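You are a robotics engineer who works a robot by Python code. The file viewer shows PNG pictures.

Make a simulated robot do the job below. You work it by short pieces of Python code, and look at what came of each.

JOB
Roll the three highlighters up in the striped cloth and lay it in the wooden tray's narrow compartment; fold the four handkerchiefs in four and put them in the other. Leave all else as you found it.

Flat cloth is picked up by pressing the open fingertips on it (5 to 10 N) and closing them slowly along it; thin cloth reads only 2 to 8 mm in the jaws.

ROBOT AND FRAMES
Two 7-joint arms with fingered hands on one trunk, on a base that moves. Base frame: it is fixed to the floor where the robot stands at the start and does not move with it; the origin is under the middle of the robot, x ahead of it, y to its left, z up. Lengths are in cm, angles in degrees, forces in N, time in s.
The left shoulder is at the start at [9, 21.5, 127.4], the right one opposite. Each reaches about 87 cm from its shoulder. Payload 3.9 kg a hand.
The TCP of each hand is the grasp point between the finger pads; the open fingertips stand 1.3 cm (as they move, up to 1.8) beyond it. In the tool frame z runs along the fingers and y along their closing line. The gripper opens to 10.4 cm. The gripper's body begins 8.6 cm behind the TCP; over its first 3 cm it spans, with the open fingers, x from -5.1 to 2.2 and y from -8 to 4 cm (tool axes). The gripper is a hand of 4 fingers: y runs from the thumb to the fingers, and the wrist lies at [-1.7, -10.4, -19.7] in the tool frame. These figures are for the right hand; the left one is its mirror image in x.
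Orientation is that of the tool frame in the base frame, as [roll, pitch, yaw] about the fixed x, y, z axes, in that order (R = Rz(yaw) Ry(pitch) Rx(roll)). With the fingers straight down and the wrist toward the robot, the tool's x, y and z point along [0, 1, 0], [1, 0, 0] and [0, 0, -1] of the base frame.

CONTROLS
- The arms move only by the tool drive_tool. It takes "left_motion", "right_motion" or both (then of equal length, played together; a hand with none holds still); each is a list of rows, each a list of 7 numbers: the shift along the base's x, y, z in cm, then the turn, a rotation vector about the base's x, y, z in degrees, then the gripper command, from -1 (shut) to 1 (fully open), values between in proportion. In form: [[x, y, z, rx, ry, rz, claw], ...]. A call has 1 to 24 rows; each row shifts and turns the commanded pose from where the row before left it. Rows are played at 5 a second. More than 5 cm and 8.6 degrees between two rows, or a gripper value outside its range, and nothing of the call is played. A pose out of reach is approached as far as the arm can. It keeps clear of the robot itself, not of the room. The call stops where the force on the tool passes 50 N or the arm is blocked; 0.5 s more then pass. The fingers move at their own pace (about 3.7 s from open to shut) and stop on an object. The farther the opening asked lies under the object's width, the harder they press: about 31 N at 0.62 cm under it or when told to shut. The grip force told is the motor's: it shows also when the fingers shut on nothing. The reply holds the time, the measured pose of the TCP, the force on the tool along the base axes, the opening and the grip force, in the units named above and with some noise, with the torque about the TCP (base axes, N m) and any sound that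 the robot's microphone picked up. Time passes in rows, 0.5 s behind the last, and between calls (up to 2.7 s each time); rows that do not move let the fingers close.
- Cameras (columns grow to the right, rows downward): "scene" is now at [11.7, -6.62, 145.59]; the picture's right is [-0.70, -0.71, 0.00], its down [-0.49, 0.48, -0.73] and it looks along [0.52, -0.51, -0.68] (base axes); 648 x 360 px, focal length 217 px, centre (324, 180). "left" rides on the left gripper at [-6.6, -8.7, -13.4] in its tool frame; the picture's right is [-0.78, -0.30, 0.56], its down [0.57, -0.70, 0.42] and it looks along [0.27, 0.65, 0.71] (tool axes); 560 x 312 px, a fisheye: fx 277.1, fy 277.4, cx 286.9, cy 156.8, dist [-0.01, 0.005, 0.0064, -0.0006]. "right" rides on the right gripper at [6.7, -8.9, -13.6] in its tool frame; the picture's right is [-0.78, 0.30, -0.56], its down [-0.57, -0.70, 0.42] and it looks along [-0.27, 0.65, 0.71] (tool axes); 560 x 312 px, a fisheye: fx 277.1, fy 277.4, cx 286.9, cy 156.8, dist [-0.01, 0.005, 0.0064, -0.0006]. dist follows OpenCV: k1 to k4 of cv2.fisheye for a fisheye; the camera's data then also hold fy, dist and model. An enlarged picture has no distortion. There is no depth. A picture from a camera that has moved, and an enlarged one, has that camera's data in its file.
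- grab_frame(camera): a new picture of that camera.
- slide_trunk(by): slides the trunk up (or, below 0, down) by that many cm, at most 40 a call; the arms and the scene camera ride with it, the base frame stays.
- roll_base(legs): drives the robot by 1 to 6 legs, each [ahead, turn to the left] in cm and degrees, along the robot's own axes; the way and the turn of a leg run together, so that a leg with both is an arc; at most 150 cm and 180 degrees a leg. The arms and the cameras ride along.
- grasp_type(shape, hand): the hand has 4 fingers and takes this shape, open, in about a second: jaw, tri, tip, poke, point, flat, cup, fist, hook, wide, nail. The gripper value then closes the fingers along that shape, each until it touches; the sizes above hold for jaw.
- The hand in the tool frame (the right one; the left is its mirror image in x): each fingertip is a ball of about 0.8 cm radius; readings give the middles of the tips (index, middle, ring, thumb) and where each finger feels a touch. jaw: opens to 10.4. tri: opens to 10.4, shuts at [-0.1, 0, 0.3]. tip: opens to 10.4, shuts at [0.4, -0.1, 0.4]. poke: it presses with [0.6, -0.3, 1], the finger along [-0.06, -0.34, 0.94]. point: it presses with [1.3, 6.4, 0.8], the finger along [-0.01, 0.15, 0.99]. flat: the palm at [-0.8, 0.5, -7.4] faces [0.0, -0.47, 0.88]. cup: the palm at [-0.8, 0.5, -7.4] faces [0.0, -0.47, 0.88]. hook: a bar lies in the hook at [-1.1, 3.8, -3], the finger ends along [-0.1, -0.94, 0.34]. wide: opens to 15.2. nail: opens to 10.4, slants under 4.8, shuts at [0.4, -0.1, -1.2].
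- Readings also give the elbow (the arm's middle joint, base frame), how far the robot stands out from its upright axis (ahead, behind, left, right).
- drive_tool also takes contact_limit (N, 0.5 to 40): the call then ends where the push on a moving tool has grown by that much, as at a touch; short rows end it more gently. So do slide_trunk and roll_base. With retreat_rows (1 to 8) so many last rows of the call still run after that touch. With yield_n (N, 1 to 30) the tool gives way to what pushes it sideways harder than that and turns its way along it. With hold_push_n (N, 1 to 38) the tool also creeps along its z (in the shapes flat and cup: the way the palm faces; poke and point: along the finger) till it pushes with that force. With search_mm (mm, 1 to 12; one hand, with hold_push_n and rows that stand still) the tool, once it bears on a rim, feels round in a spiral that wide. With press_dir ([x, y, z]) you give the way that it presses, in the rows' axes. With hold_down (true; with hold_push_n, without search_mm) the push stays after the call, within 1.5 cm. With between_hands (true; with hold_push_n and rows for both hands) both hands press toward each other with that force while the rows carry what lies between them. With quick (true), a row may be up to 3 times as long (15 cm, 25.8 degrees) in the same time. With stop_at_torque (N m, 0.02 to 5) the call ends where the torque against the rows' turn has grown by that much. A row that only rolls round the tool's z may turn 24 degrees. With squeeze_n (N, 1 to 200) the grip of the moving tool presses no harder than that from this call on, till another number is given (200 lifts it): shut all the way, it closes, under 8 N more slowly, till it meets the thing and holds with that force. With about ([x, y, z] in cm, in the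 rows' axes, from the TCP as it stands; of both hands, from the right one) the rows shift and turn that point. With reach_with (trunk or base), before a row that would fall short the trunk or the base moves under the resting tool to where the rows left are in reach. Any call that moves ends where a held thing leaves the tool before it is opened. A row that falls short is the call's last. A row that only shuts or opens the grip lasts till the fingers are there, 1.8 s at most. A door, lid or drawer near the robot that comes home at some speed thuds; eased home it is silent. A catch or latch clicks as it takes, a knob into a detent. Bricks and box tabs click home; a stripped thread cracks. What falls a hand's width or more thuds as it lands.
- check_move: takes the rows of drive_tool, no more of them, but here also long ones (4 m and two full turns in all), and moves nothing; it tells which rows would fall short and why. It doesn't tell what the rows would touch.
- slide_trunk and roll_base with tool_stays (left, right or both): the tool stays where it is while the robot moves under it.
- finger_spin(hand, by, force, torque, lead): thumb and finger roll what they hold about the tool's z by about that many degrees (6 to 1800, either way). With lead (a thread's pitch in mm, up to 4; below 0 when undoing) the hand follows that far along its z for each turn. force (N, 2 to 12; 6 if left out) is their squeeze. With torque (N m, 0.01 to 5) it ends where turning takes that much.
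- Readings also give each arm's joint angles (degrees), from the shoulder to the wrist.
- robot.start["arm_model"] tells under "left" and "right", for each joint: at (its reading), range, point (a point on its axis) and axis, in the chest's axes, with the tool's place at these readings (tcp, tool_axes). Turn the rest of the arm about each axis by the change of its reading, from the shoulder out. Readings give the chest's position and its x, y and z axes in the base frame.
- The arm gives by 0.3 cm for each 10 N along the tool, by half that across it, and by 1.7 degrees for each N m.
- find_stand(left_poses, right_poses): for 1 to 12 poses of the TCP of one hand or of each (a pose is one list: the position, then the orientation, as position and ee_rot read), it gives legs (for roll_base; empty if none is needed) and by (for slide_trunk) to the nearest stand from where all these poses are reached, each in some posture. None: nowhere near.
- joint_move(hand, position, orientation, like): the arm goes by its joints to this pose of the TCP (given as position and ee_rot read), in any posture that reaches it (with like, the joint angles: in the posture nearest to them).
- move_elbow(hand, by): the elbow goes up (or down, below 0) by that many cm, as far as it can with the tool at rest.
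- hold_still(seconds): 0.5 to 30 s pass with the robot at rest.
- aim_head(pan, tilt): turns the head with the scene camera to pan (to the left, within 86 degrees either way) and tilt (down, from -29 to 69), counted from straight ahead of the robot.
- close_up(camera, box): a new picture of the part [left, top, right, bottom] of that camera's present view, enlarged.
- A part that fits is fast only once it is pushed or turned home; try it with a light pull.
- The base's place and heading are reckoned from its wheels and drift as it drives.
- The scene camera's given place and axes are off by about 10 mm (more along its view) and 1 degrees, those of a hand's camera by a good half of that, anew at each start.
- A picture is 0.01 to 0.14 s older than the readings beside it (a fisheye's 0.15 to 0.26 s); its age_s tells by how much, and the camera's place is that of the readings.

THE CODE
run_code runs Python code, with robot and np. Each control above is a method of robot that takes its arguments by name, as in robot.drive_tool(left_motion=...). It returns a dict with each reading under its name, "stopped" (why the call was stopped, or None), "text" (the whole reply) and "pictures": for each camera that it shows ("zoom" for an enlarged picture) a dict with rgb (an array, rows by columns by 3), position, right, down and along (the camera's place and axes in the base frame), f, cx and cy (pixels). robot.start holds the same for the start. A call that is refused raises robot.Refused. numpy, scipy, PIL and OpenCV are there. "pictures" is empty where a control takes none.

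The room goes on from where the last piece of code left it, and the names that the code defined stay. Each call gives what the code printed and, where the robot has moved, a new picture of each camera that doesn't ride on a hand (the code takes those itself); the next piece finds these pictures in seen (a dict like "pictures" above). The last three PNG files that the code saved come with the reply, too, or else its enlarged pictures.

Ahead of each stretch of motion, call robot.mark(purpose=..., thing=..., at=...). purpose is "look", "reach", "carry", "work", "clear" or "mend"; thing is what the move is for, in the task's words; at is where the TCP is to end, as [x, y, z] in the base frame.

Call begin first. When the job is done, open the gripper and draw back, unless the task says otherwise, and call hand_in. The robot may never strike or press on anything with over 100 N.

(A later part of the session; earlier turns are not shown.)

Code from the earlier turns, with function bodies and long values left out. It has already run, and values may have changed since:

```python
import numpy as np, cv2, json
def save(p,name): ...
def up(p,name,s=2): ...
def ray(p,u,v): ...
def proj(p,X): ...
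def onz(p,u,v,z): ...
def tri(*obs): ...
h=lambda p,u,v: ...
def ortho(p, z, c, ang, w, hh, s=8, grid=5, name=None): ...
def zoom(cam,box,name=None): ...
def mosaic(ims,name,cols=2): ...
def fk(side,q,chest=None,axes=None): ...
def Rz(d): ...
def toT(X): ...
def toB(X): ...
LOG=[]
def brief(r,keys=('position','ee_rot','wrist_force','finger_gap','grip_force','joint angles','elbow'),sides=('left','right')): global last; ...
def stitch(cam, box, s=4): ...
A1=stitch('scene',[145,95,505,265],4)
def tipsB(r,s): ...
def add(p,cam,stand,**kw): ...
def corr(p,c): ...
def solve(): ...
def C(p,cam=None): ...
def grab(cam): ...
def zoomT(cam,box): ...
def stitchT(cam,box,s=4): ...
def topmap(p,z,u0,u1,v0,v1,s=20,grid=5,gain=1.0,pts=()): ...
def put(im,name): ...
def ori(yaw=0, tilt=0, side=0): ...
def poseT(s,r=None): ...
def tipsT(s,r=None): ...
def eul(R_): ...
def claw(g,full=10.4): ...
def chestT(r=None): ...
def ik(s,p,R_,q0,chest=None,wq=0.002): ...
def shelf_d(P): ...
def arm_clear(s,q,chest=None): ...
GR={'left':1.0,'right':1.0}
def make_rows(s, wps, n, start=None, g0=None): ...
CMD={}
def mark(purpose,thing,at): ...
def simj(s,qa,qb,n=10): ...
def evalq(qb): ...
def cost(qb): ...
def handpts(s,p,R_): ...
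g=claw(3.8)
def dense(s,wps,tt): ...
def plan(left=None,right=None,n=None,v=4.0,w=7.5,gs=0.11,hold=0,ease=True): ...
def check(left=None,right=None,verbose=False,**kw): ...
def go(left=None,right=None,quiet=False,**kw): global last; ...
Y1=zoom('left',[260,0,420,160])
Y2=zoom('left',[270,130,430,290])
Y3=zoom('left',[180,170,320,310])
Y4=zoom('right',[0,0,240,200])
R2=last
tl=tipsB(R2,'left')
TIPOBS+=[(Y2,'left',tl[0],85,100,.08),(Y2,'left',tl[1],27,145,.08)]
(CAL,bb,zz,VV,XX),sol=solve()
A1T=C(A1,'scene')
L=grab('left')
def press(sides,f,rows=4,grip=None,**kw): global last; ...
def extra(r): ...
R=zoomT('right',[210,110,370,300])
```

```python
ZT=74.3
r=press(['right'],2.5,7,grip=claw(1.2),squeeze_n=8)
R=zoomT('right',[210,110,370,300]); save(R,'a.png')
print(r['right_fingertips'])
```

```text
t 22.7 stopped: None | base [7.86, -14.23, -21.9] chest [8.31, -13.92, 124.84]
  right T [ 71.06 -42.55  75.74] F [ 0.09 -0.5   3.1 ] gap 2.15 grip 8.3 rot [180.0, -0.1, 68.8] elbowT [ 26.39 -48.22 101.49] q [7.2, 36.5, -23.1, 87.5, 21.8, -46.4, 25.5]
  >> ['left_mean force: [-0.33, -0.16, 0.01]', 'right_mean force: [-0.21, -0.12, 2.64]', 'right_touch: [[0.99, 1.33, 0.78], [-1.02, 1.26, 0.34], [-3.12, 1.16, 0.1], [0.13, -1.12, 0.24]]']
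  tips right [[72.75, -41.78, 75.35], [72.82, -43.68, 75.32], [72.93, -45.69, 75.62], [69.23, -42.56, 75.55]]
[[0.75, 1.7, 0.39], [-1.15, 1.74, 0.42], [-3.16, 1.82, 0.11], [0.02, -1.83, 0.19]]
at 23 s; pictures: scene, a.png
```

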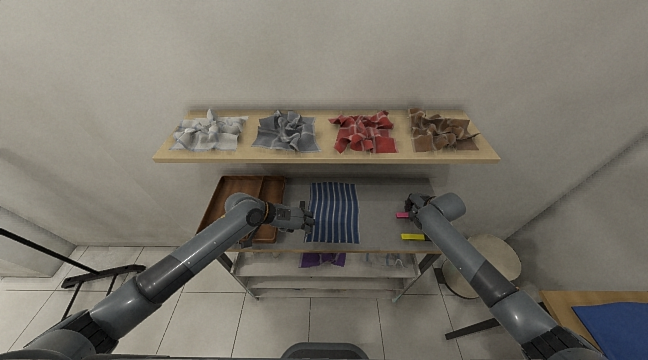

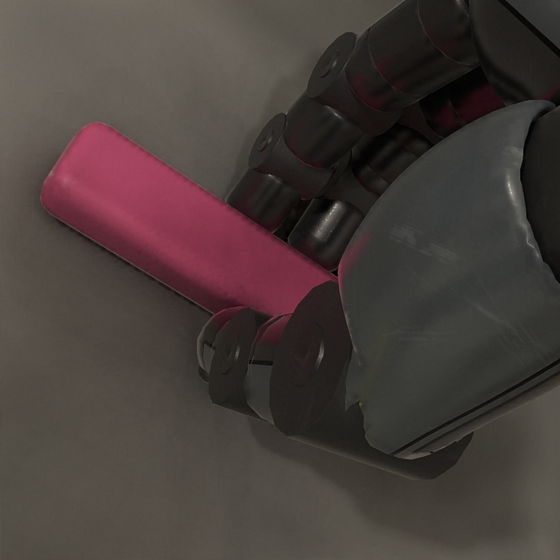

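```python
ZT=74.25
gr=GR['right']
wl=[(1,[67.5,-0.75,78.3],ori(-89,3,6),g),(1.7,[71.0,-0.7,76.9],ori(-89),g),(2,[71.4,-0.7,76.3],ori(-89),g)]
wr=[(.5,[71.0,-42,78.0],ori(1),gr),(2,[71.2,-27,79],ori(0),gr)]
check(wl,wr,v=2.5)
mark('reach','green highlighter',[71.4,-0.7,75.7])
r=go(wl,wr,v=2.5)
L=zoomT('left',[190,110,350,300]); R=zoomT('right',[210,110,370,300]); mosaic([L['rgb'],R['rgb']],'a.png')
```

```text
rows 9
every row is in reach
left shelf clearance arm 2.7 hand 2.2; lowest body z 81.3; ikerr 0.00 q [ 38.  25. -40.  65.  77. -66. -67.] elbow [ 40.72  20.67 105.44] wrist [72.9   9.77 95.95]
right shelf clearance arm 4.6 hand 3.7; lowest body z 80.7; ikerr 0.00 q [ 11.  24. -32.  93.   3. -60.  40.] elbow [ 28.55 -41.84  98.78] wrist [ 60.76 -28.68  98.66]
hand-hand clearance 16.3
left rows 9 / 9 err [ 0.06 -0.06 -0.04] rot err [ 0.1   0.2  -0.29]
right rows 9 / 9 err [-0.01  0.03 -0.17] rot err [-0.    0.1   0.21]
t 25.0 stopped: None | base [7.86, -14.23, -21.9] chest [8.34, -13.95, 124.84]
  left T [71.46 -0.76 76.26] F [-0.52  0.22 -0.2 ] gap 3.81 grip 0.1 rot [-179.9, 0.2, -21.3] elbowT [ 40.9   20.52 105.61] q [38.4, 24.9, -40.3, 64.8, 77.7, -66.1, -67.8]
  right T [ 71.19 -26.97  78.83] F [-0.04  0.09 -0.4 ] gap 2.15 grip 8.1 rot [-179.9, 0.0, 68.2] elbowT [ 28.46 -41.59  98.59] q [11.1, 22.9, -31.3, 93.3, 3.1, -60.2, 39.1]
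  >> ['right_touch: [[0.82, 1.07, 0.4], [-1.15, 1.23, 0.34], [-3.12, 1.31, 0.03], [0.11, -1.1, 0.18]]', "left joints allow a turn about the tool's z of: [30.0, -130.0]", "right joints allow a turn about the tool's z of: [130.0, -130.0]"]
at 25 s; pictures: scene, a.png
```

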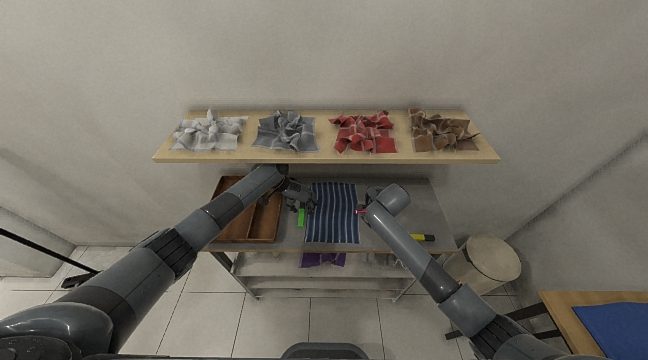

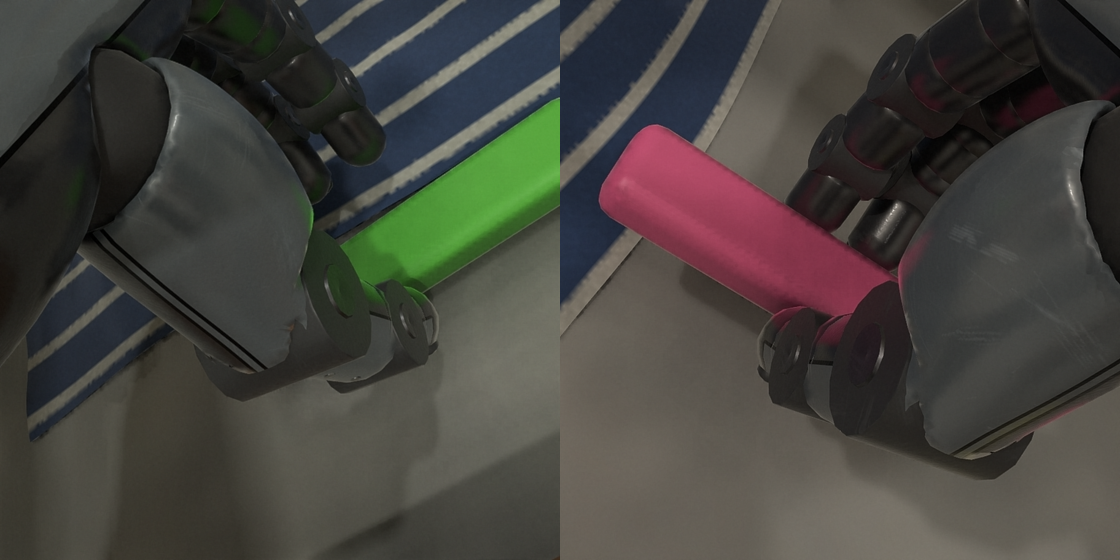

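```python
r=go([(1,[71.4,-0.4,75.9],ori(-89),claw(3.3))],n=2,quiet=True)
r=press(['left'],1.5,5)
L=zoomT('left',[190,110,350,300]); save(L,'a.png')
```

```text
>> ['right_touch: [[0.78, 1.12, 0.46], [-1.12, 1.25, 0.34], [-3.07, 1.15, 0.0], [0.15, -1.06, 0.28]]', "left joints allow a turn about the tool's z of: [30.0, -130.0]"]
t 27.1 stopped: None | base [7.86, -14.23, -21.9] chest [8.33, -13.92, 124.86]
  left T [71.45 -0.44 75.47] F [ 0.26 -0.11 -0.1 ] gap 3.26 grip 0.0 rot [-179.9, 0.2, -21.3] elbowT [ 40.96  20.36 105.51] q [38.5, 24.4, -40.2, 63.0, 77.9, -65.7, -69.3]
  >> ['left_mean force: [-0.21, -0.36, -0.2]', 'right_mean force: [-0.01, -0.05, -0.15]', 'right_touch: [[0.73, 1.11, 0.29], [-1.17, 1.17, 0.39], [-3.08, 1.27, 0.13], [0.04, -1.26, 0.29]]']
  tips left [[70.59, -2.87, 75.09], [72.56, -2.8, 75.03], [74.65, -2.91, 75.36], [71.41, 2.22, 75.13]]
at 27 s; pictures: scene, a.png
```

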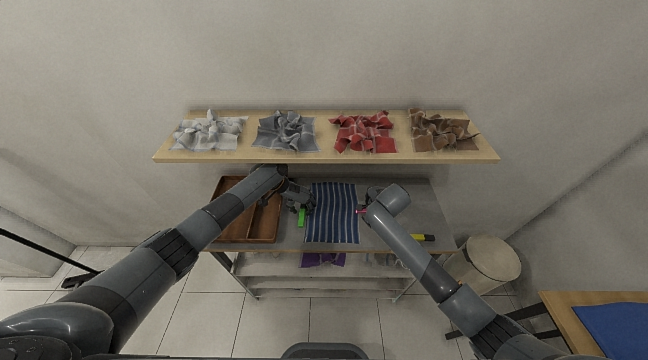

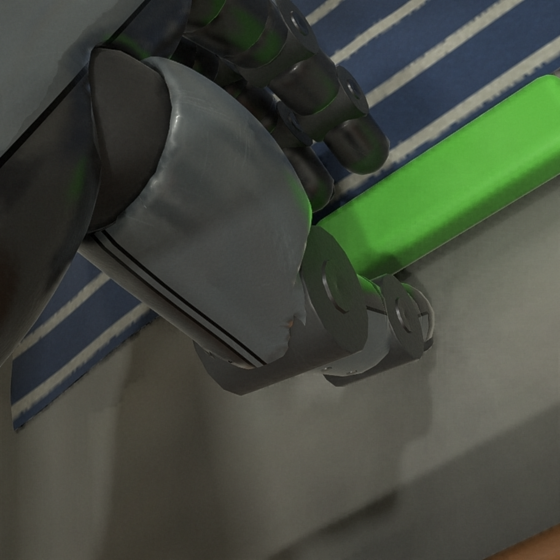

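```python
r=go([(.3,[71.45,-0.5,75.35],ori(-89),claw(2.8)),(1,[71.45,-0.5,75.35],ori(-89),claw(1.2))],n=6,hold=3,squeeze_n=8)
L=zoomT('left',[190,110,350,300]); save(L,'a.png')
```

```text
left rows 9 / 9 err [0.04 0.04 0.04] rot err [0.1  0.2  0.21]
t 29.6 stopped: None | base [7.86, -14.23, -21.9] chest [8.33, -13.92, 124.86]
  left T [71.49 -0.46 75.39] F [-0.13  0.06 -0.1 ] gap 2.04 grip 7.8 rot [-179.9, 0.2, -20.8] elbowT [ 40.89  20.29 105.4 ] q [38.3, 24.3, -40.2, 63.1, 77.7, -65.3, -68.9]
  >> ['left_mean force: [-0.03, 0.06, -0.01]', 'left_touch: [[-0.84, 1.18, 0.31], [1.15, 1.04, 0.42], [3.12, 1.11, 0.07], [0.06, -1.07, 0.29]]', 'right_mean force: [0.02, -0.09, -0.18]', 'right_touch: [[0.88, 1.08, 0.47], [-1.06, 1.09, 0.28], [-3.04, 1.13, 0.09], [0.1, -1.24, 0.2]]', "left joints allow a turn about the tool's z of: [30.0, -130.0]"]
at 30 s; pictures: scene, a.png
```

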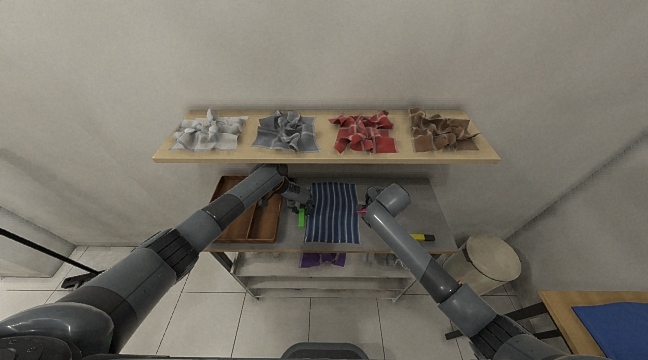

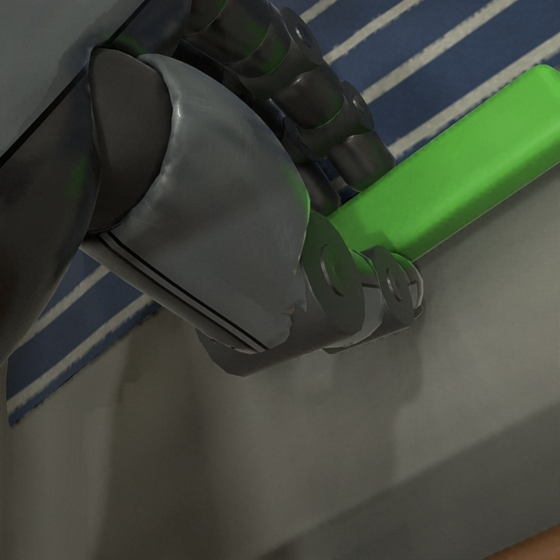

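```python
gl=GR['left']
wl=[(.4,[70.8,-0.3,78.0],ori(-88,2),gl),(1.1,[66,1.5,79.5],ori(-60,10),gl),(2,[65,4,81],ori(-25,18),gl)]
wr=[(.7,[71.2,-24,79],ori(0),gr),(1.7,[71.3,-13.4,77.8],ori(0),gr),(2.2,[71.3,-12.7,76.0],ori(0),gr)]
check(wl,wr,v=2.5)
mark('carry','pink highlighter',[71.3,-12.7,76])
r=go(wl,wr,v=2.5,hold=2)
R=zoomT('right',[130,60,390,312]); S=zoomT('scene',[270,160,410,250]); mosaic([R['rgb'],S['rgb']],'a.png')
```

```text
rows 12
every row is in reach
left shelf clearance arm 2.5 hand 2.1; lowest body z 80.3; ikerr 0.00 q [-11.  13. -21. 111.  14. -41.  -7.] elbow [16.81 18.19 96.52] wrist [51.2  12.29 96.46]
right shelf clearance arm 4.6 hand 3.7; lowest body z 81.0; ikerr 0.00 q [ 19.   7. -42.  77. -10. -60.  52.] elbow [ 31.8  -33.12  98.17] wrist [ 60.86 -14.38  95.66]
hand-hand clearance 5.5
left rows 14 / 14 err [-0.04 -0.04  0.09] rot err [-0.31 -0.19  0.31]
right rows 14 / 14 err [-0.03 -0.05 -0.17] rot err [0.2  0.1  0.01]
t 32.7 stopped: None | base [7.85, -14.23, -21.9] chest [8.3, -13.94, 124.89]
  left T [64.96  3.96 81.09] F [-0.09 -0.04 -0.3 ] gap 2.07 grip 8.2 rot [161.7, 0.2, 43.3] elbowT [17.01 19.83 96.9 ] q [-10.4, 16.9, -22.8, 110.7, 13.1, -39.2, -1.6]
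  right T [ 71.27 -12.75  75.83] F [ 0.3 -0.2  0.1] gap 2.18 grip 7.6 rot [-179.9, -0.2, 68.0] elbowT [ 33.37 -35.37  99.1 ] q [22.1, 12.7, -48.0, 77.9, -5.9, -60.4, 58.2]
  >> ['left_mean force: [-0.21, -0.14, -0.38]', 'left_touch: [[-0.8, 1.25, 0.27], [1.1, 1.12, 0.44], [3.08, 1.06, 0.1], [0.05, -1.08, 0.33]]', 'right_mean force: [0.2, -0.09, -0.25]', 'right_touch: [[0.74, 1.11, 0.35], [-1.14, 1.07, 0.27], [-3.12, 1.24, 0.13], [0.14, -1.19, 0.19]]', "left joints allow a turn about the tool's z of: [290.0, -20.0]", "right joints allow a turn about the tool's z of: [50.0, -110.0]"]
at 33 s; pictures: scene, a.png
```

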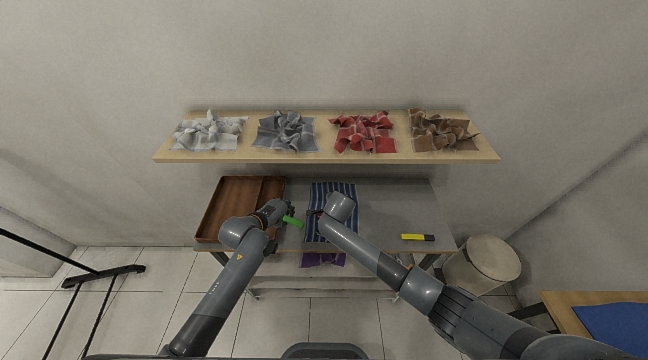

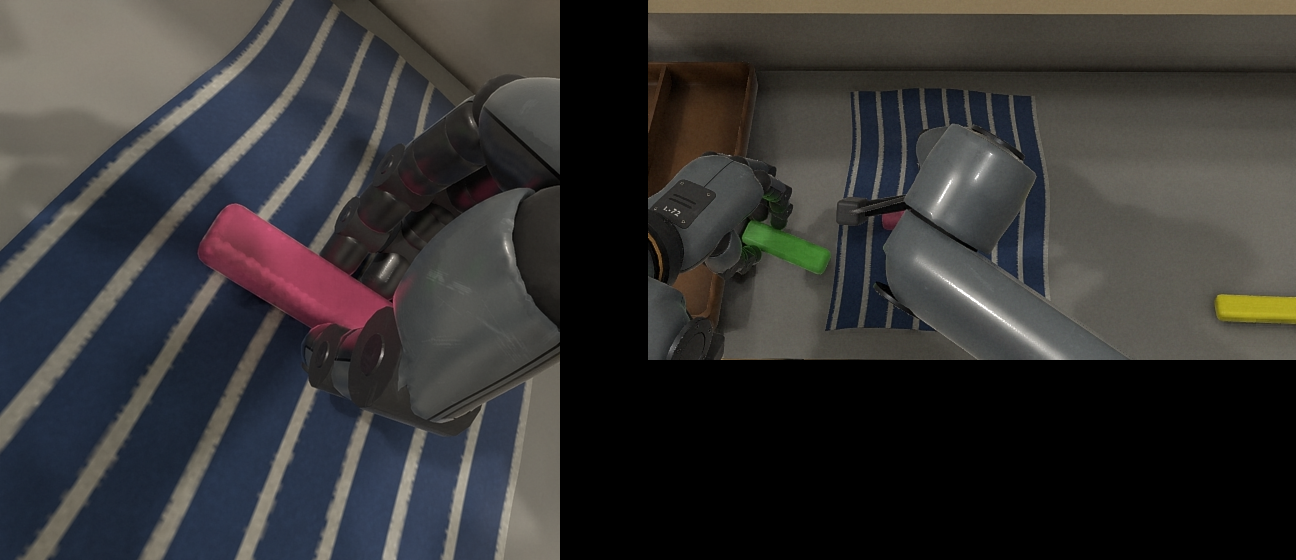

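```python
r=go(right=[(.3,[71.3,-12.7,75.8],ori(0),gr),(1,[71.3,-12.7,75.85],ori(0),claw(3.3))],n=4,hold=1)
mark('reach','yellow highlighter',[61.9,-42.5,75.8])
wr=[(.5,[71.3,-13.0,78.3],ori(0),g),(1.0,[70.5,-18,79.2],ori(0),g),(2.4,[62.3,-41,78.6],ori(-2),g),(3,[61.9,-42.5,76.1],ori(-2),g)]
r=go(right=wr,v=3.5)
S=stitchT('scene',[280,170,445,255],6); R=zoomT('right',[210,110,370,300])
put(topmap(S,ZT+1.4,55,92,-52,5,s=22,grid=2,gain=1.4),'a.png'); save(R,'b.png')
```

```text
right rows 5 / 5 err [-0.01 -0.05 -0.16] rot err [0.1  0.1  0.01]
t 34.6 stopped: None | base [7.86, -14.23, -21.9] chest [8.32, -13.91, 124.89]
  right T [ 71.29 -12.75  75.69] F [ 0.06  0.13 -0.1 ] gap 3.26 grip 0.0 rot [-179.9, -0.1, 68.0] elbowT [ 33.37 -35.37  99.1 ] q [22.2, 12.6, -48.1, 77.6, -6.0, -60.2, 58.3]
  >> ['left_touch: [[-0.72, 1.16, 0.48], [1.09, 1.11, 0.43], [3.09, 1.14, -0.02], [0.05, -1.08, 0.23]]', "right joints allow a turn about the tool's z of: [50.0, -110.0]"]
right rows 12 / 12 err [ 0.   -0.08 -0.23] rot err [0.   0.   0.21]
t 37.4 stopped: None | base [7.86, -14.23, -21.9] chest [8.36, -13.93, 124.84]
  right T [ 61.9  -42.58  75.87] F [-0.06 -0.13 -0.2 ] gap 3.77 grip 0.0 rot [-180.0, 0.0, 66.2] elbowT [ 18.65 -52.55 104.2 ] q [-8.1, 47.5, -26.5, 104.9, 13.1, -44.3, 42.5]
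  >> ['left_touch: [[-0.8, 1.12, 0.41], [1.11, 1.09, 0.41], [3.17, 1.08, 0.02], [0.0, -1.07, 0.22]]', "right joints allow a turn about the tool's z of: [190.0, -40.0]"]
at 37 s; pictures: scene, a.png, b.png
```

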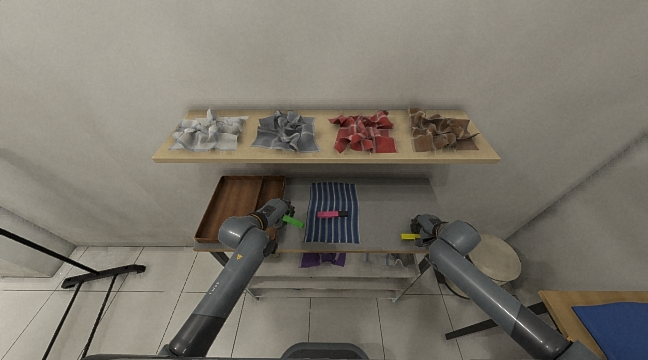

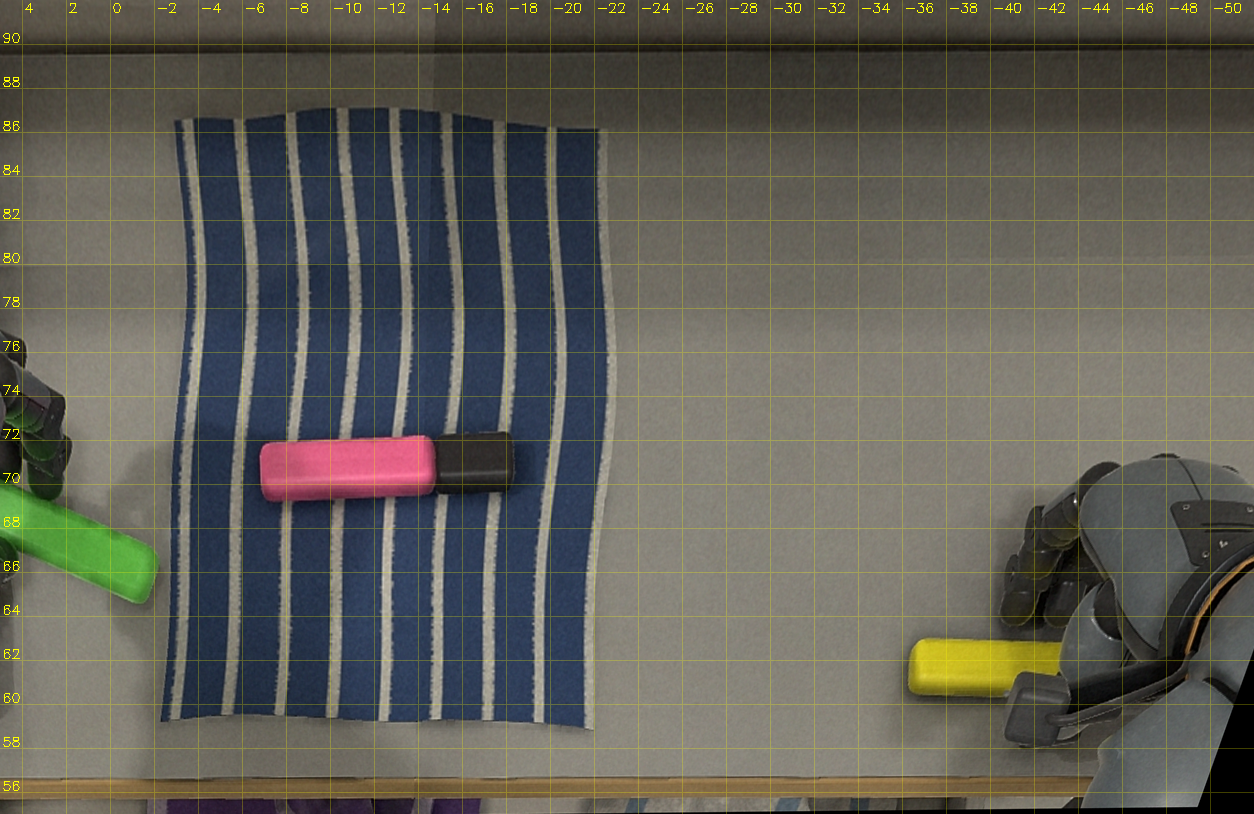

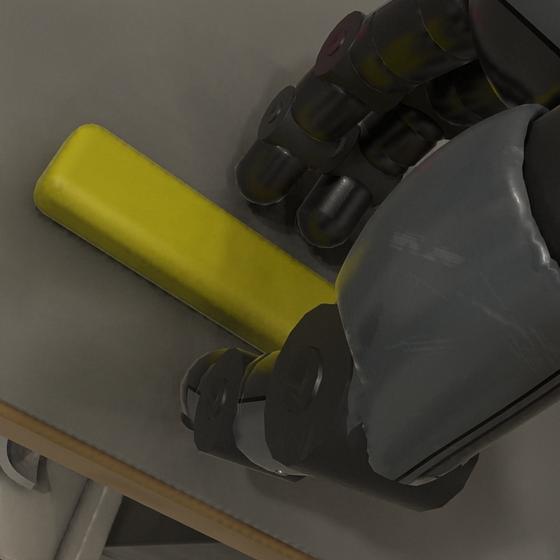

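```python
CMD.clear()
class _NoCmd(dict):
    def __setitem__(self,k,v): pass
CMD=_NoCmd()
wl=[(1,[66,-6,79.5],ori(-8,20),gl),(1.7,[67.6,-12,77.6],ori(2,20),gl),(2,[67.9,-12.5,76.6],ori(2.5,20),gl)]
wr=[(.3,[61.9,-42.58,75.72],ori(-2),claw(3.4)),(1.5,[61.9,-42.58,75.68],ori(-2),claw(1.2))]
mark('carry','green highlighter',[68.1,-12.5,76.2])
r=go(wl,wr,v=2.5,gs=.07,hold=2,squeeze_n=8)
L=zoomT('left',[190,110,400,312]); S=zoomT('scene',[290,180,398,240]); R=zoomT('right',[210,110,370,300]); mosaic([L['rgb'],R['rgb'],S['rgb']],'a.png')
```

```text
left rows 12 / 12 err [-0.03 -0.1   0.08] rot err [ 0.1  -0.1  -0.19]
right rows 12 / 12 err [-0.01  0.03  0.11] rot err [0.   0.   0.11]
t 40.7 stopped: None | base [7.85, -14.23, -21.9] chest [8.29, -13.94, 124.87]
  left T [ 67.87 -12.6   76.68] F [-0.09 -0.04  0.  ] gap 2.07 grip 8.0 rot [159.9, -0.1, 70.3] elbowT [29.61 14.57 97.39] q [15.7, 10.0, -58.6, 76.2, -40.8, -57.1, 85.7]
  right T [ 61.89 -42.55  75.79] F [ 0.24 -0.33  0.1 ] gap 2.04 grip 8.1 rot [-180.0, 0.0, 66.1] elbowT [ 18.73 -52.51 104.2 ] q [-8.1, 47.3, -26.6, 104.6, 12.9, -44.2, 42.6]
  >> ['left_mean force: [-0.01, -0.15, -0.24]', 'left_touch: [[-0.76, 1.19, 0.42], [1.11, 1.04, 0.38], [3.12, 1.01, -0.05], [-0.02, -1.06, 0.26]]', 'right_mean force: [0.16, -0.13, 0.08]', 'right_touch: [[0.99, 1.12, 0.41], [-1.03, 0.99, 0.29], [-3.07, 0.9, 0.11], [0.03, -1.13, 0.09]]', "left joints allow a turn about the tool's z of: [210.0, -30.0]", "right joints allow a turn about the tool's z of: [180.0, -40.0]"]
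at 41 s; pictures: scene, a.png
```

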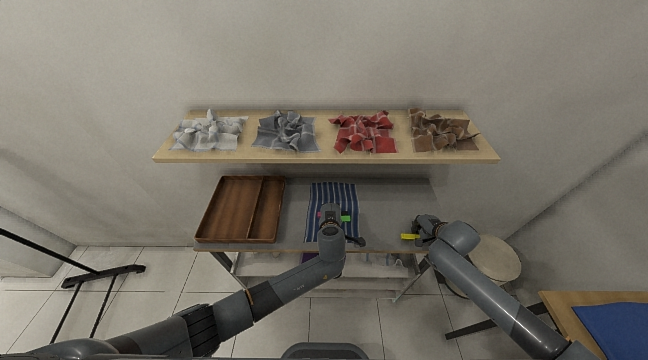

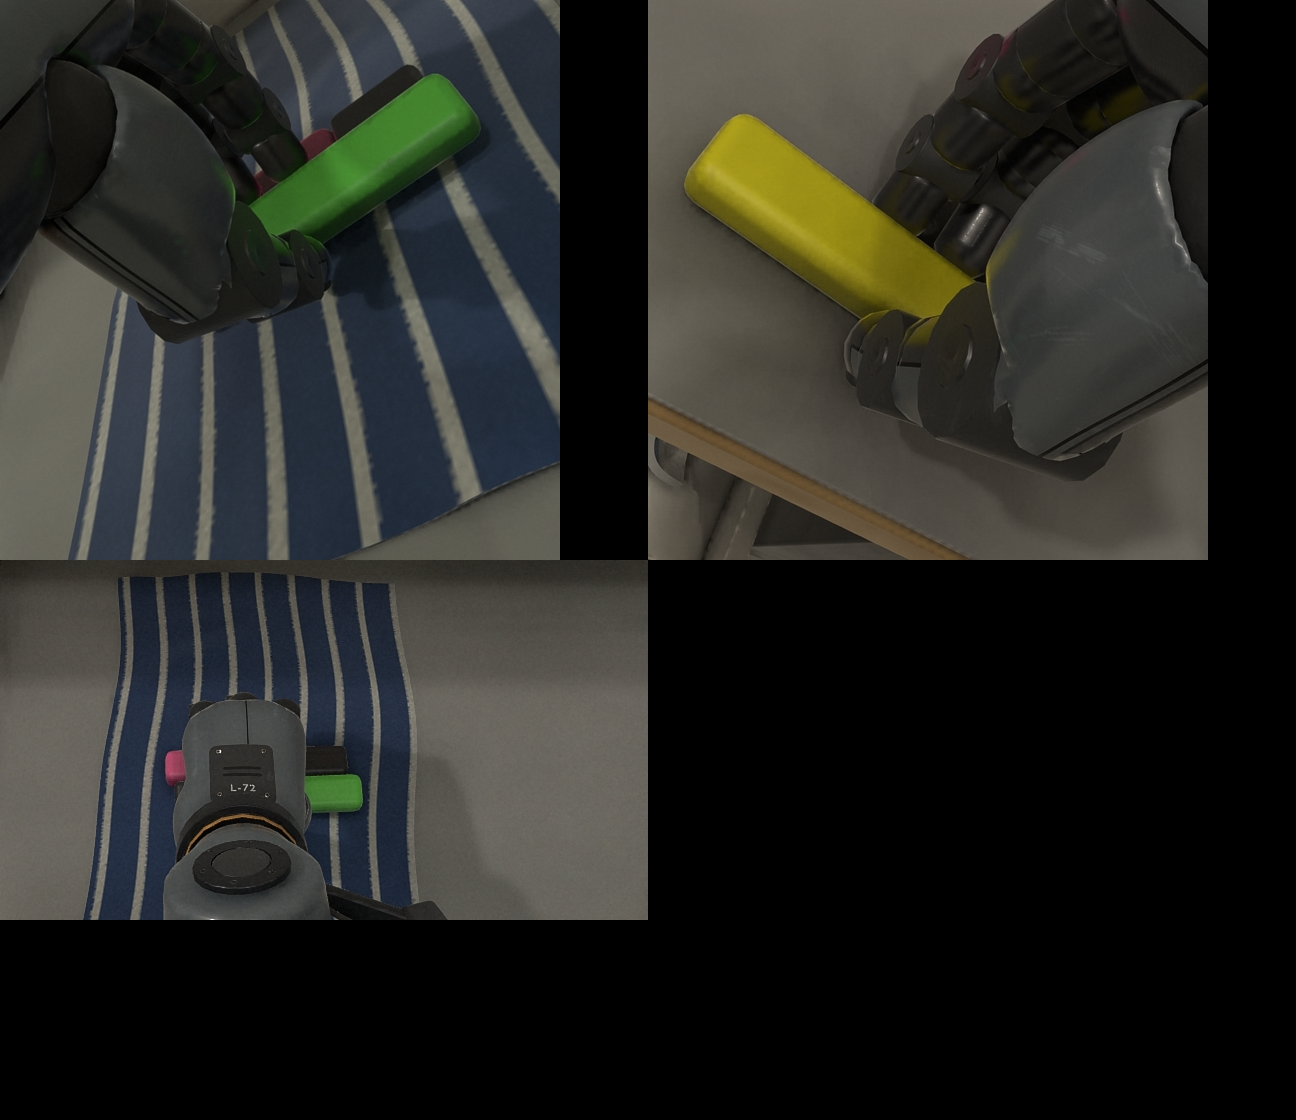

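```python
print('green far',tri((L,436,79),(S,357,218)),'green near',tri((L,466,113),(S,360,242)),'pink far',tri((L,410,68),(S,344,189)))
print('pink far on plane', [onz(L,410,68,z) for z in (75.2,75.6)], onz(S,344,189,75.6))
p,R_=poseT('left')
for z in (0,.2,.4):
    # green top corners if top face is at tool z
    for px in [(436,79),(466,113)]:
        o,d=ray(L,*px); o=(o-p)@R_; d=d@R_; print(z,o+d*(z-o[2])/d[2],end=' ')
    print()
```

```text
green far (array([ 69.14, -18.65,  76.78]), [0.15, 0.15]) green near (array([ 67.75, -18.8 ,  76.28]), [0.14, 0.14]) pink far (array([ 71.88, -18.08,  75.86]), [0.16, 0.16])
pink far on plane [array([ 72.82, -17.86,  75.2 ]), array([ 72.19, -17.91,  75.6 ])] [ 72.12 -18.26  75.6 ]
0 [-5.96  0.77  0.  ] 0 [-6.06 -0.69  0.  ] 
0.2 [-5.96  0.91  0.2 ] 0.2 [-6.06 -0.57  0.2 ] 
0.4 [-5.96  1.06  0.4 ] 0.4 [-6.06 -0.44  0.4 ]
at 41 s; pictures: none, as the robot has not moved
```

```python
mark('carry','green highlighter',[67.8,-12.05,76.5])
r=go([(.5,[67.8,-12.05,76.45],ori(2.5,20),gl),(1,[67.8,-12.05,76.5],ori(2.5,20),claw(3.0))],n=5,hold=1,quiet=True)
gr=GR['right']
mark('carry','yellow highlighter',[70,-12.6,77.3])
wl=[(.5,[67.3,-11.8,79.3],ori(2,20),claw(3.4)),(1.2,[65,-4,81.5],ori(-15,22),claw(4)),(2,[62,6,83],ori(-30,25),claw(4.5))]
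wr=[(.5,[62.3,-42,78.2],ori(-2),gr),(2,[69,-26,79.8],ori(1),gr)]
r=go(wl,wr,v=3)
S=stitchT('scene',[280,170,388,250],6)
put(topmap(S,75.8,55,92,-28,3,s=22,grid=2,gain=1.4),'a.png'); R=grab('right'); up(R,'r.png')
```

```text
>> ['right_touch: [[0.91, 1.1, 0.45], [-1.06, 0.99, 0.39], [-2.97, 0.89, 0.1], [-0.04, -1.22, 0.14]]', "left joints allow a turn about the tool's z of: [230.0, -30.0]"]
left rows 10 / 10 err [-0.01  0.05  0.02] rot err [0.41 0.11 0.11]
right rows 10 / 10 err [-0.03 -0.02 -0.1 ] rot err [-0.2  -0.   -0.09]
t 45.4 stopped: None | base [7.85, -14.23, -21.9] chest [8.3, -13.94, 124.82]
  left T [61.99  6.05 83.02] F [-0.19 -0.07 -0.1 ] gap 4.44 grip 0.1 rot [155.3, -0.3, 38.1] elbowT [ 20.72  35.45 106.99] q [-2.9, 56.4, -44.2, 109.5, -27.2, -13.3, 70.7]
  right T [ 68.97 -26.02  79.7 ] F [ 0.17 -0.15 -0.1 ] gap 2.04 grip 7.9 rot [-180.0, 0.2, 68.9] elbowT [ 28.39 -45.16 100.09] q [11.6, 31.2, -38.9, 99.7, 4.6, -61.5, 48.0]
  >> ['right_touch: [[0.82, 1.15, 0.36], [-1.09, 1.0, 0.32], [-3.06, 0.92, 0.14], [0.05, -1.16, 0.14]]', "left joints allow a turn about the tool's z of: [310.0, -120.0]", "right joints allow a turn about the tool's z of: [150.0, -210.0]"]
at 45 s; pictures: scene, a.png, r.png
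```

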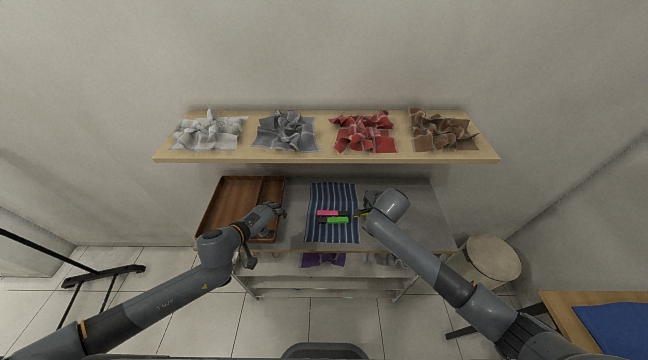

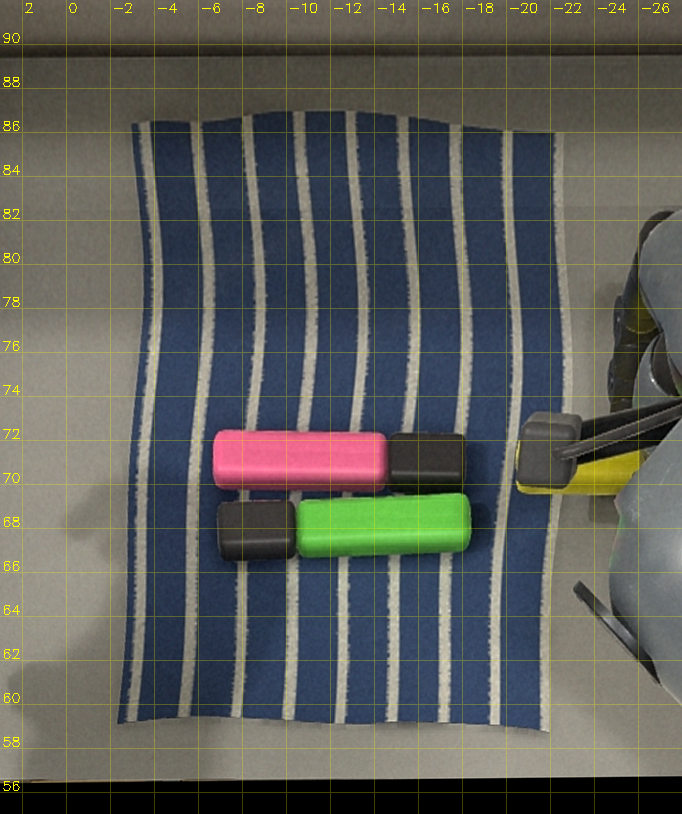

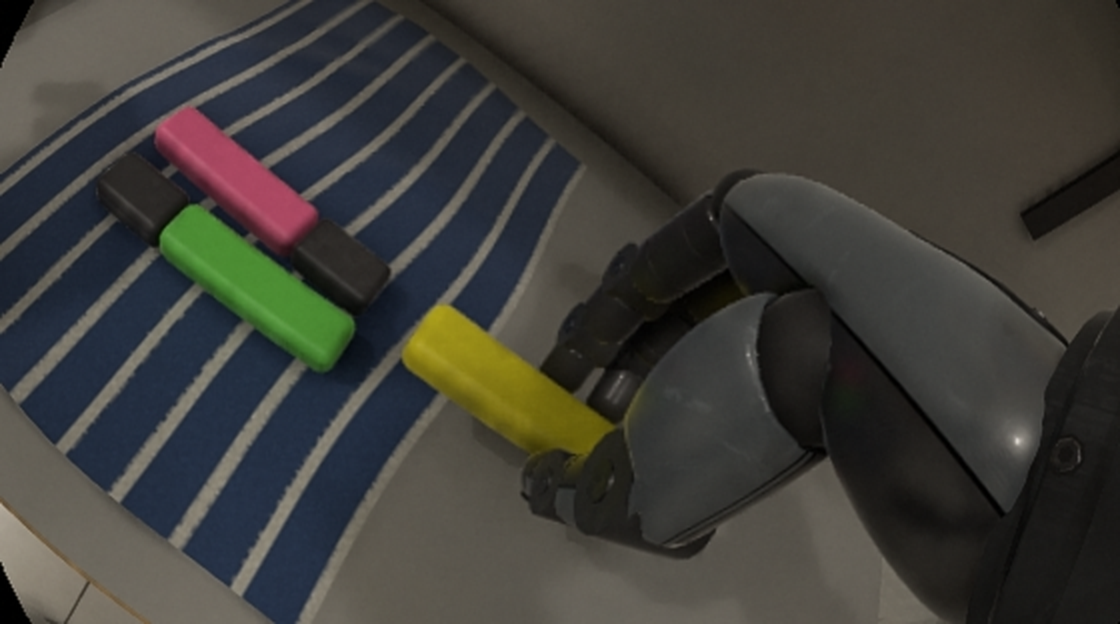

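```python
mark('carry','yellow highlighter',[70.0,-12.7,77.1])
wr=[(1,[69.8,-15,79.3],ori(-1),gr),(1.6,[70.0,-12.7,78.0],ori(-1.5),gr),(2,[70.0,-12.7,77.2],ori(-1.5),gr)]
r=go(right=wr,v=2.5,hold=2)
L=zoomT('left',[300,60,500,260]); R=zoomT('right',[190,110,370,300]); mosaic([L['rgb'],R['rgb']],'a.png')
```

```text
right rows 9 / 9 err [0.05 0.08 0.1 ] rot err [-0.1   0.1   0.01]
t 47.3 stopped: None | base [7.85, -14.23, -21.9] chest [8.32, -13.94, 124.78]
  right T [ 70.05 -12.62  77.3 ] F [ 0.   0.  -0.3] gap 2.04 grip 8.3 rot [-179.9, 0.1, 66.5] elbowT [ 32.73 -35.85  98.7 ] q [20.7, 13.5, -48.3, 83.0, -7.1, -64.8, 59.4]
  >> ['left_mean force: [-0.19, 0.0, 0.13]', 'right_mean force: [0.12, 0.12, -0.19]', 'right_touch: [[0.75, 1.11, 0.26], [-1.04, 0.97, 0.23], [-3.06, 0.93, 0.15], [0.02, -1.27, 0.2]]', "right joints allow a turn about the tool's z of: [50.0, -130.0]"]
at 47 s; pictures: scene, a.png
```

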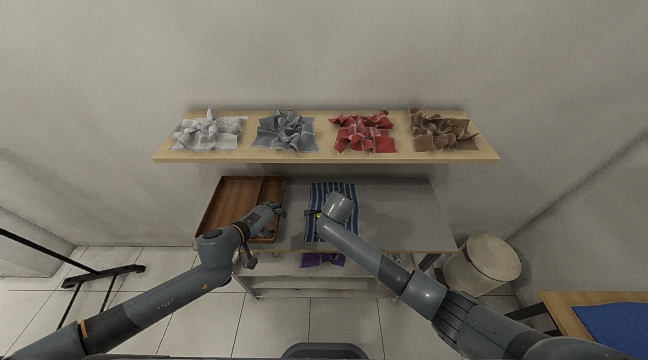

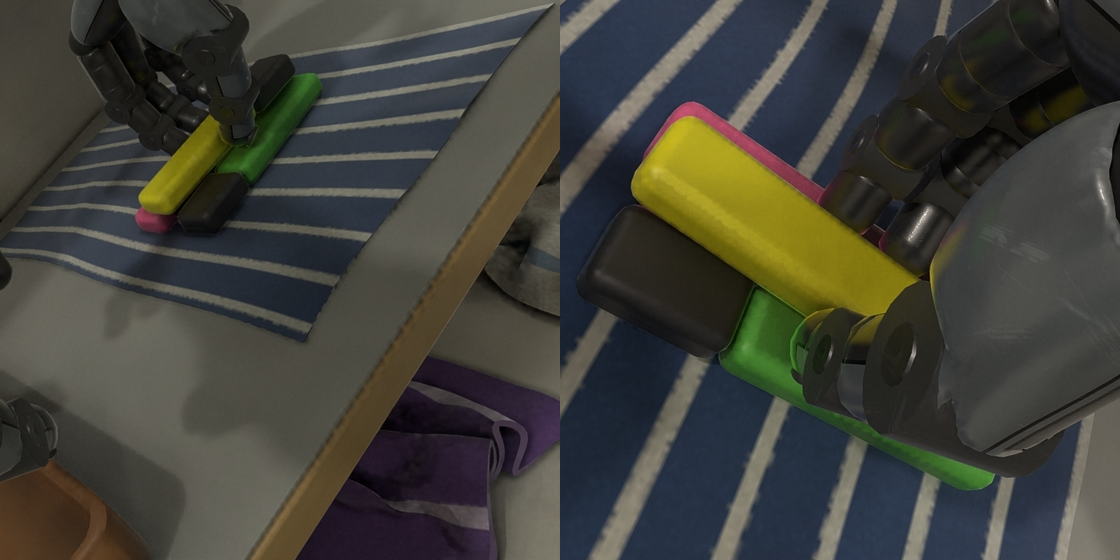

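```python
r=go(right=[(.4,[70.0,-12.62,77.1],ori(-1.5),gr),(1,[70.0,-12.62,77.15],ori(-1.5),claw(3.1))],n=4,hold=1,quiet=True)
def atF(P,R_,gap): return np.array(P,float)-R_@np.array([0,gap/2+.85,.43])   # TCP for a given middle of index+middle tips
def atTh(P,R_,gap): return np.array(P,float)-R_@np.array([0,-gap/2-.85,.28])
gp=2.5; Rl,Rr=ori(-20,-2),ori(20,-2)
wl=[(.5,[62,5,82.5],ori(-28,20),claw(4)),(2,atF([62.5,-5,78.5],Rl,gp),ori(-22,3),claw(gp)),(3,atF([62.3,-6.5,75.8],Rl,gp),Rl,claw(gp))]
wr=[(.6,[69.8,-12.8,79.6],ori(0),claw(3.2)),(1.4,[65,-16.5,79.8],ori(10),claw(3)),(2.2,atF([62.5,-18.1,78],Rr,gp),Rr,claw(gp)),(3,atF([62.2,-18.1,75.9],Rr,gp),Rr,claw(gp))]
check(wl,wr,v=2.5)
```

```text
>> ['right_touch: [[1.32, 2.29, 1.34], -, -, -]', "right joints allow a turn about the tool's z of: [50.0, -130.0]"]
rows 8
every row is in reach
left shelf clearance arm 13.2 hand 12.1; lowest body z 81.5; ikerr 0.00 q [ 24.  39. -69. 104.   5. -56.  62.] elbow [ 33.    27.6  103.38] wrist [51.75 -0.87 96.31]
right shelf clearance arm 5.5 hand 4.6; lowest body z 81.6; ikerr 0.00 q [  6.  34. -49. 107.   5. -56.  40.] elbow [ 25.32 -46.22  99.95] wrist [ 51.66 -23.73  96.42]
hand-hand clearance 2.2
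at 49 s; pictures: scene
```

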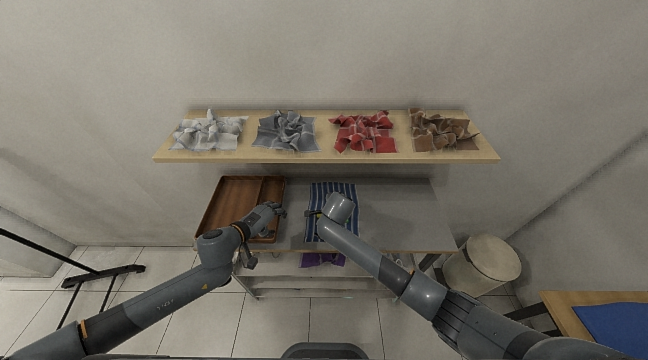

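```python
mark('reach','striped cloth, near hem',[60.2,-18.8,76])
r=go(wl,wr,v=2.2)
def hands(name='a.png',gain=1.3,boxL=[190,80,430,312],boxR=[140,80,380,312]):
    global L,R
    L=zoomT('left',boxL); R=zoomT('right',boxR)
    mosaic([np.clip(x['rgb']*gain,0,255).astype(np.uint8) for x in (L,R)],name)
hands()
put(np.hstack([topmap(grab('left'),74.1,54,76,-24,0,s=25,grid=1,gain=1.4),topmap(grab('right'),74.2,54,76,-24,0,s=25,grid=1,gain=1.4)]),'b.png')
```

```text
left rows 9 / 9 err [-0.04 -0.06  0.03] rot err [-0.33 -0.31 -0.29]
right rows 9 / 9 err [-0.03  0.   -0.01] rot err [ 0.57 -0.11 -0.4 ]
t 51.6 stopped: None | base [7.86, -14.23, -21.9] chest [8.32, -13.92, 124.85]
  left T [60.31 -5.85 76.33] F [-0.22  0.02 -0.3 ] gap 2.7 grip 0.1 rot [-178.4, 0.2, 47.7] elbowT [ 34.15  28.15 104.59] q [27.1, 40.7, -72.9, 104.7, 5.1, -54.7, 65.4]
  right T [ 60.21 -18.81  76.39] F [0.09 0.04 0.3 ] gap 2.63 grip 0.0 rot [-178.3, -0.5, 87.6] elbowT [ 25.03 -46.2   99.89] q [5.9, 33.8, -49.0, 107.2, 4.6, -55.4, 40.2]
  >> ["left joints allow a turn about the tool's z of: [50.0, -40.0]", "right joints allow a turn about the tool's z of: [30.0, -220.0]"]
at 52 s; pictures: scene, a.png, b.png
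```

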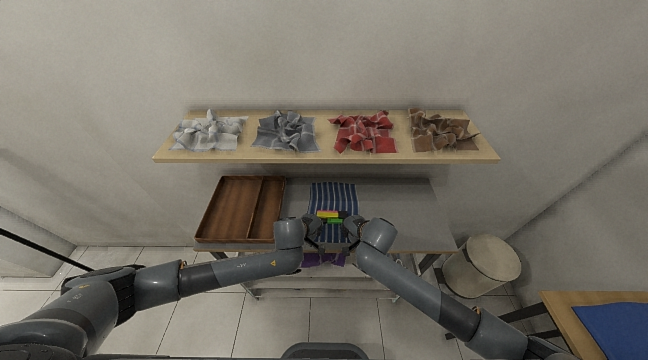

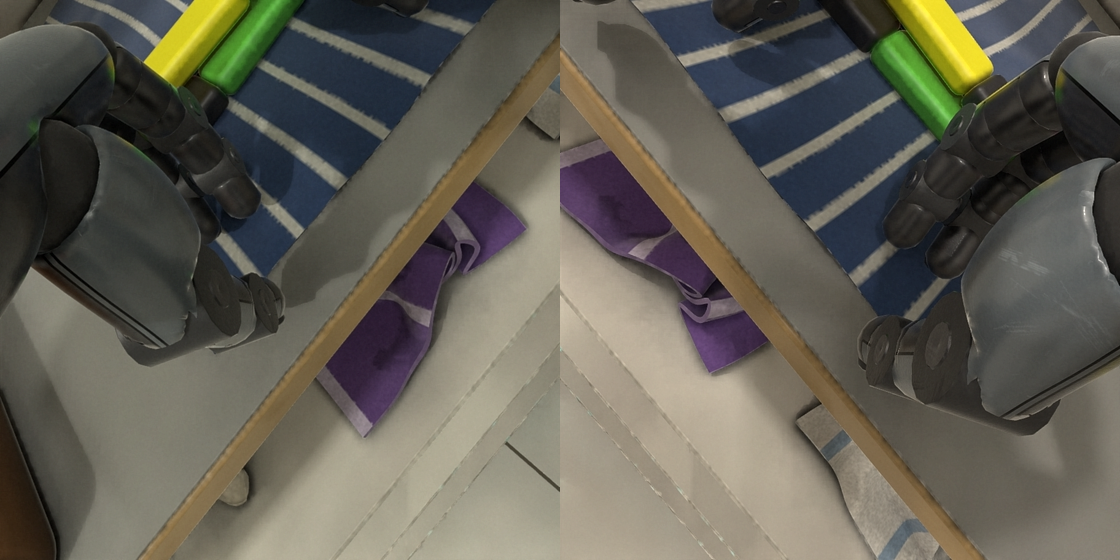

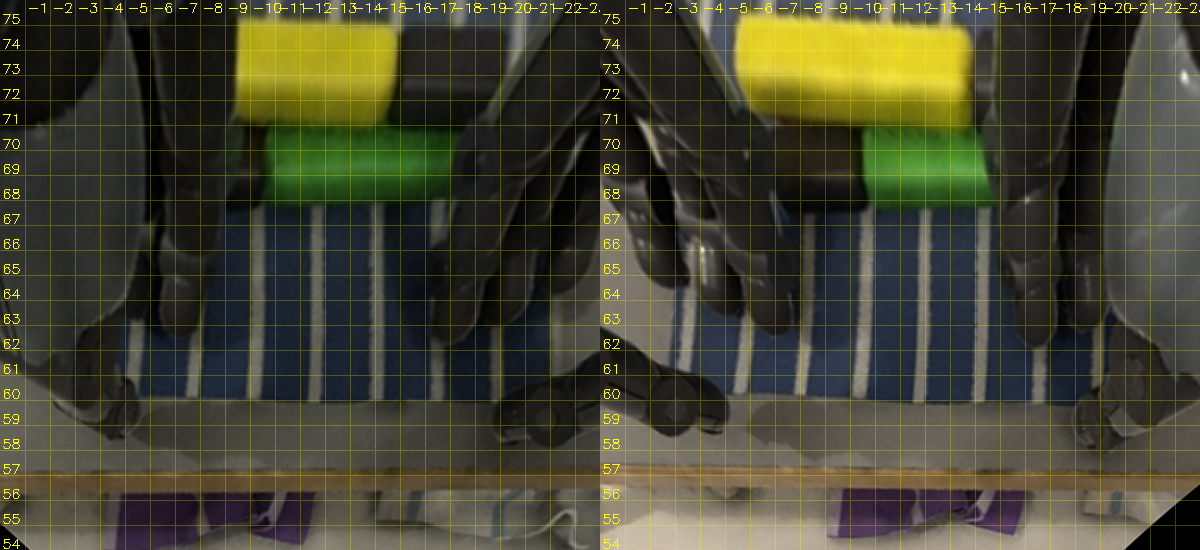

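```python
Rl,Rr=ori(-20,-4),ori(20,-4)
mark('work','striped cloth, near hem',[55.6,-18.8,75.6])
r=go([(1,atF([62.3,-6.5,74.95],Rl,gp),Rl,claw(gp))],[(1,atF([62.2,-18.1,75.15],Rr,gp),Rr,claw(gp))],n=3,quiet=True)
r=press(['left','right'],3,6,press_dir=[0,0,-1])
hands()
```

```text
>> ["left joints allow a turn about the tool's z of: [50.0, -40.0]", "right joints allow a turn about the tool's z of: [30.0, -210.0]"]
t 54.3 stopped: None | base [7.86, -14.23, -21.9] chest [8.28, -13.94, 124.85]
  left T [60.45 -5.76 75.66] F [0.63 0.04 2.1 ] gap 2.7 grip 0.1 rot [-176.2, 0.1, 48.1] elbowT [ 34.67  27.61 104.5 ] q [28.1, 39.7, -73.0, 103.1, 8.1, -55.5, 64.2]
  right T [ 60.3  -18.81  75.66] F [ 0.   -0.54  2.4 ] gap 2.66 grip 0.1 rot [-176.2, 0.2, 88.0] elbowT [ 25.95 -45.82  99.9 ] q [7.6, 33.1, -49.7, 105.4, 6.3, -57.1, 39.2]
  >> ['left_mean force: [0.67, -0.62, 3.13]', 'right_mean force: [-0.09, -0.37, 2.77]']
  tips left [[62.02, -7.23, 75.26], [62.65, -5.33, 75.13], [63.54, -3.46, 75.49], [58.38, -5.0, 75.58]]
  tips right [[61.83, -17.3, 75.06], [62.53, -19.24, 75.09], [63.26, -21.0, 75.51], [58.23, -19.55, 75.58]]
at 54 s; pictures: scene, a.png
```

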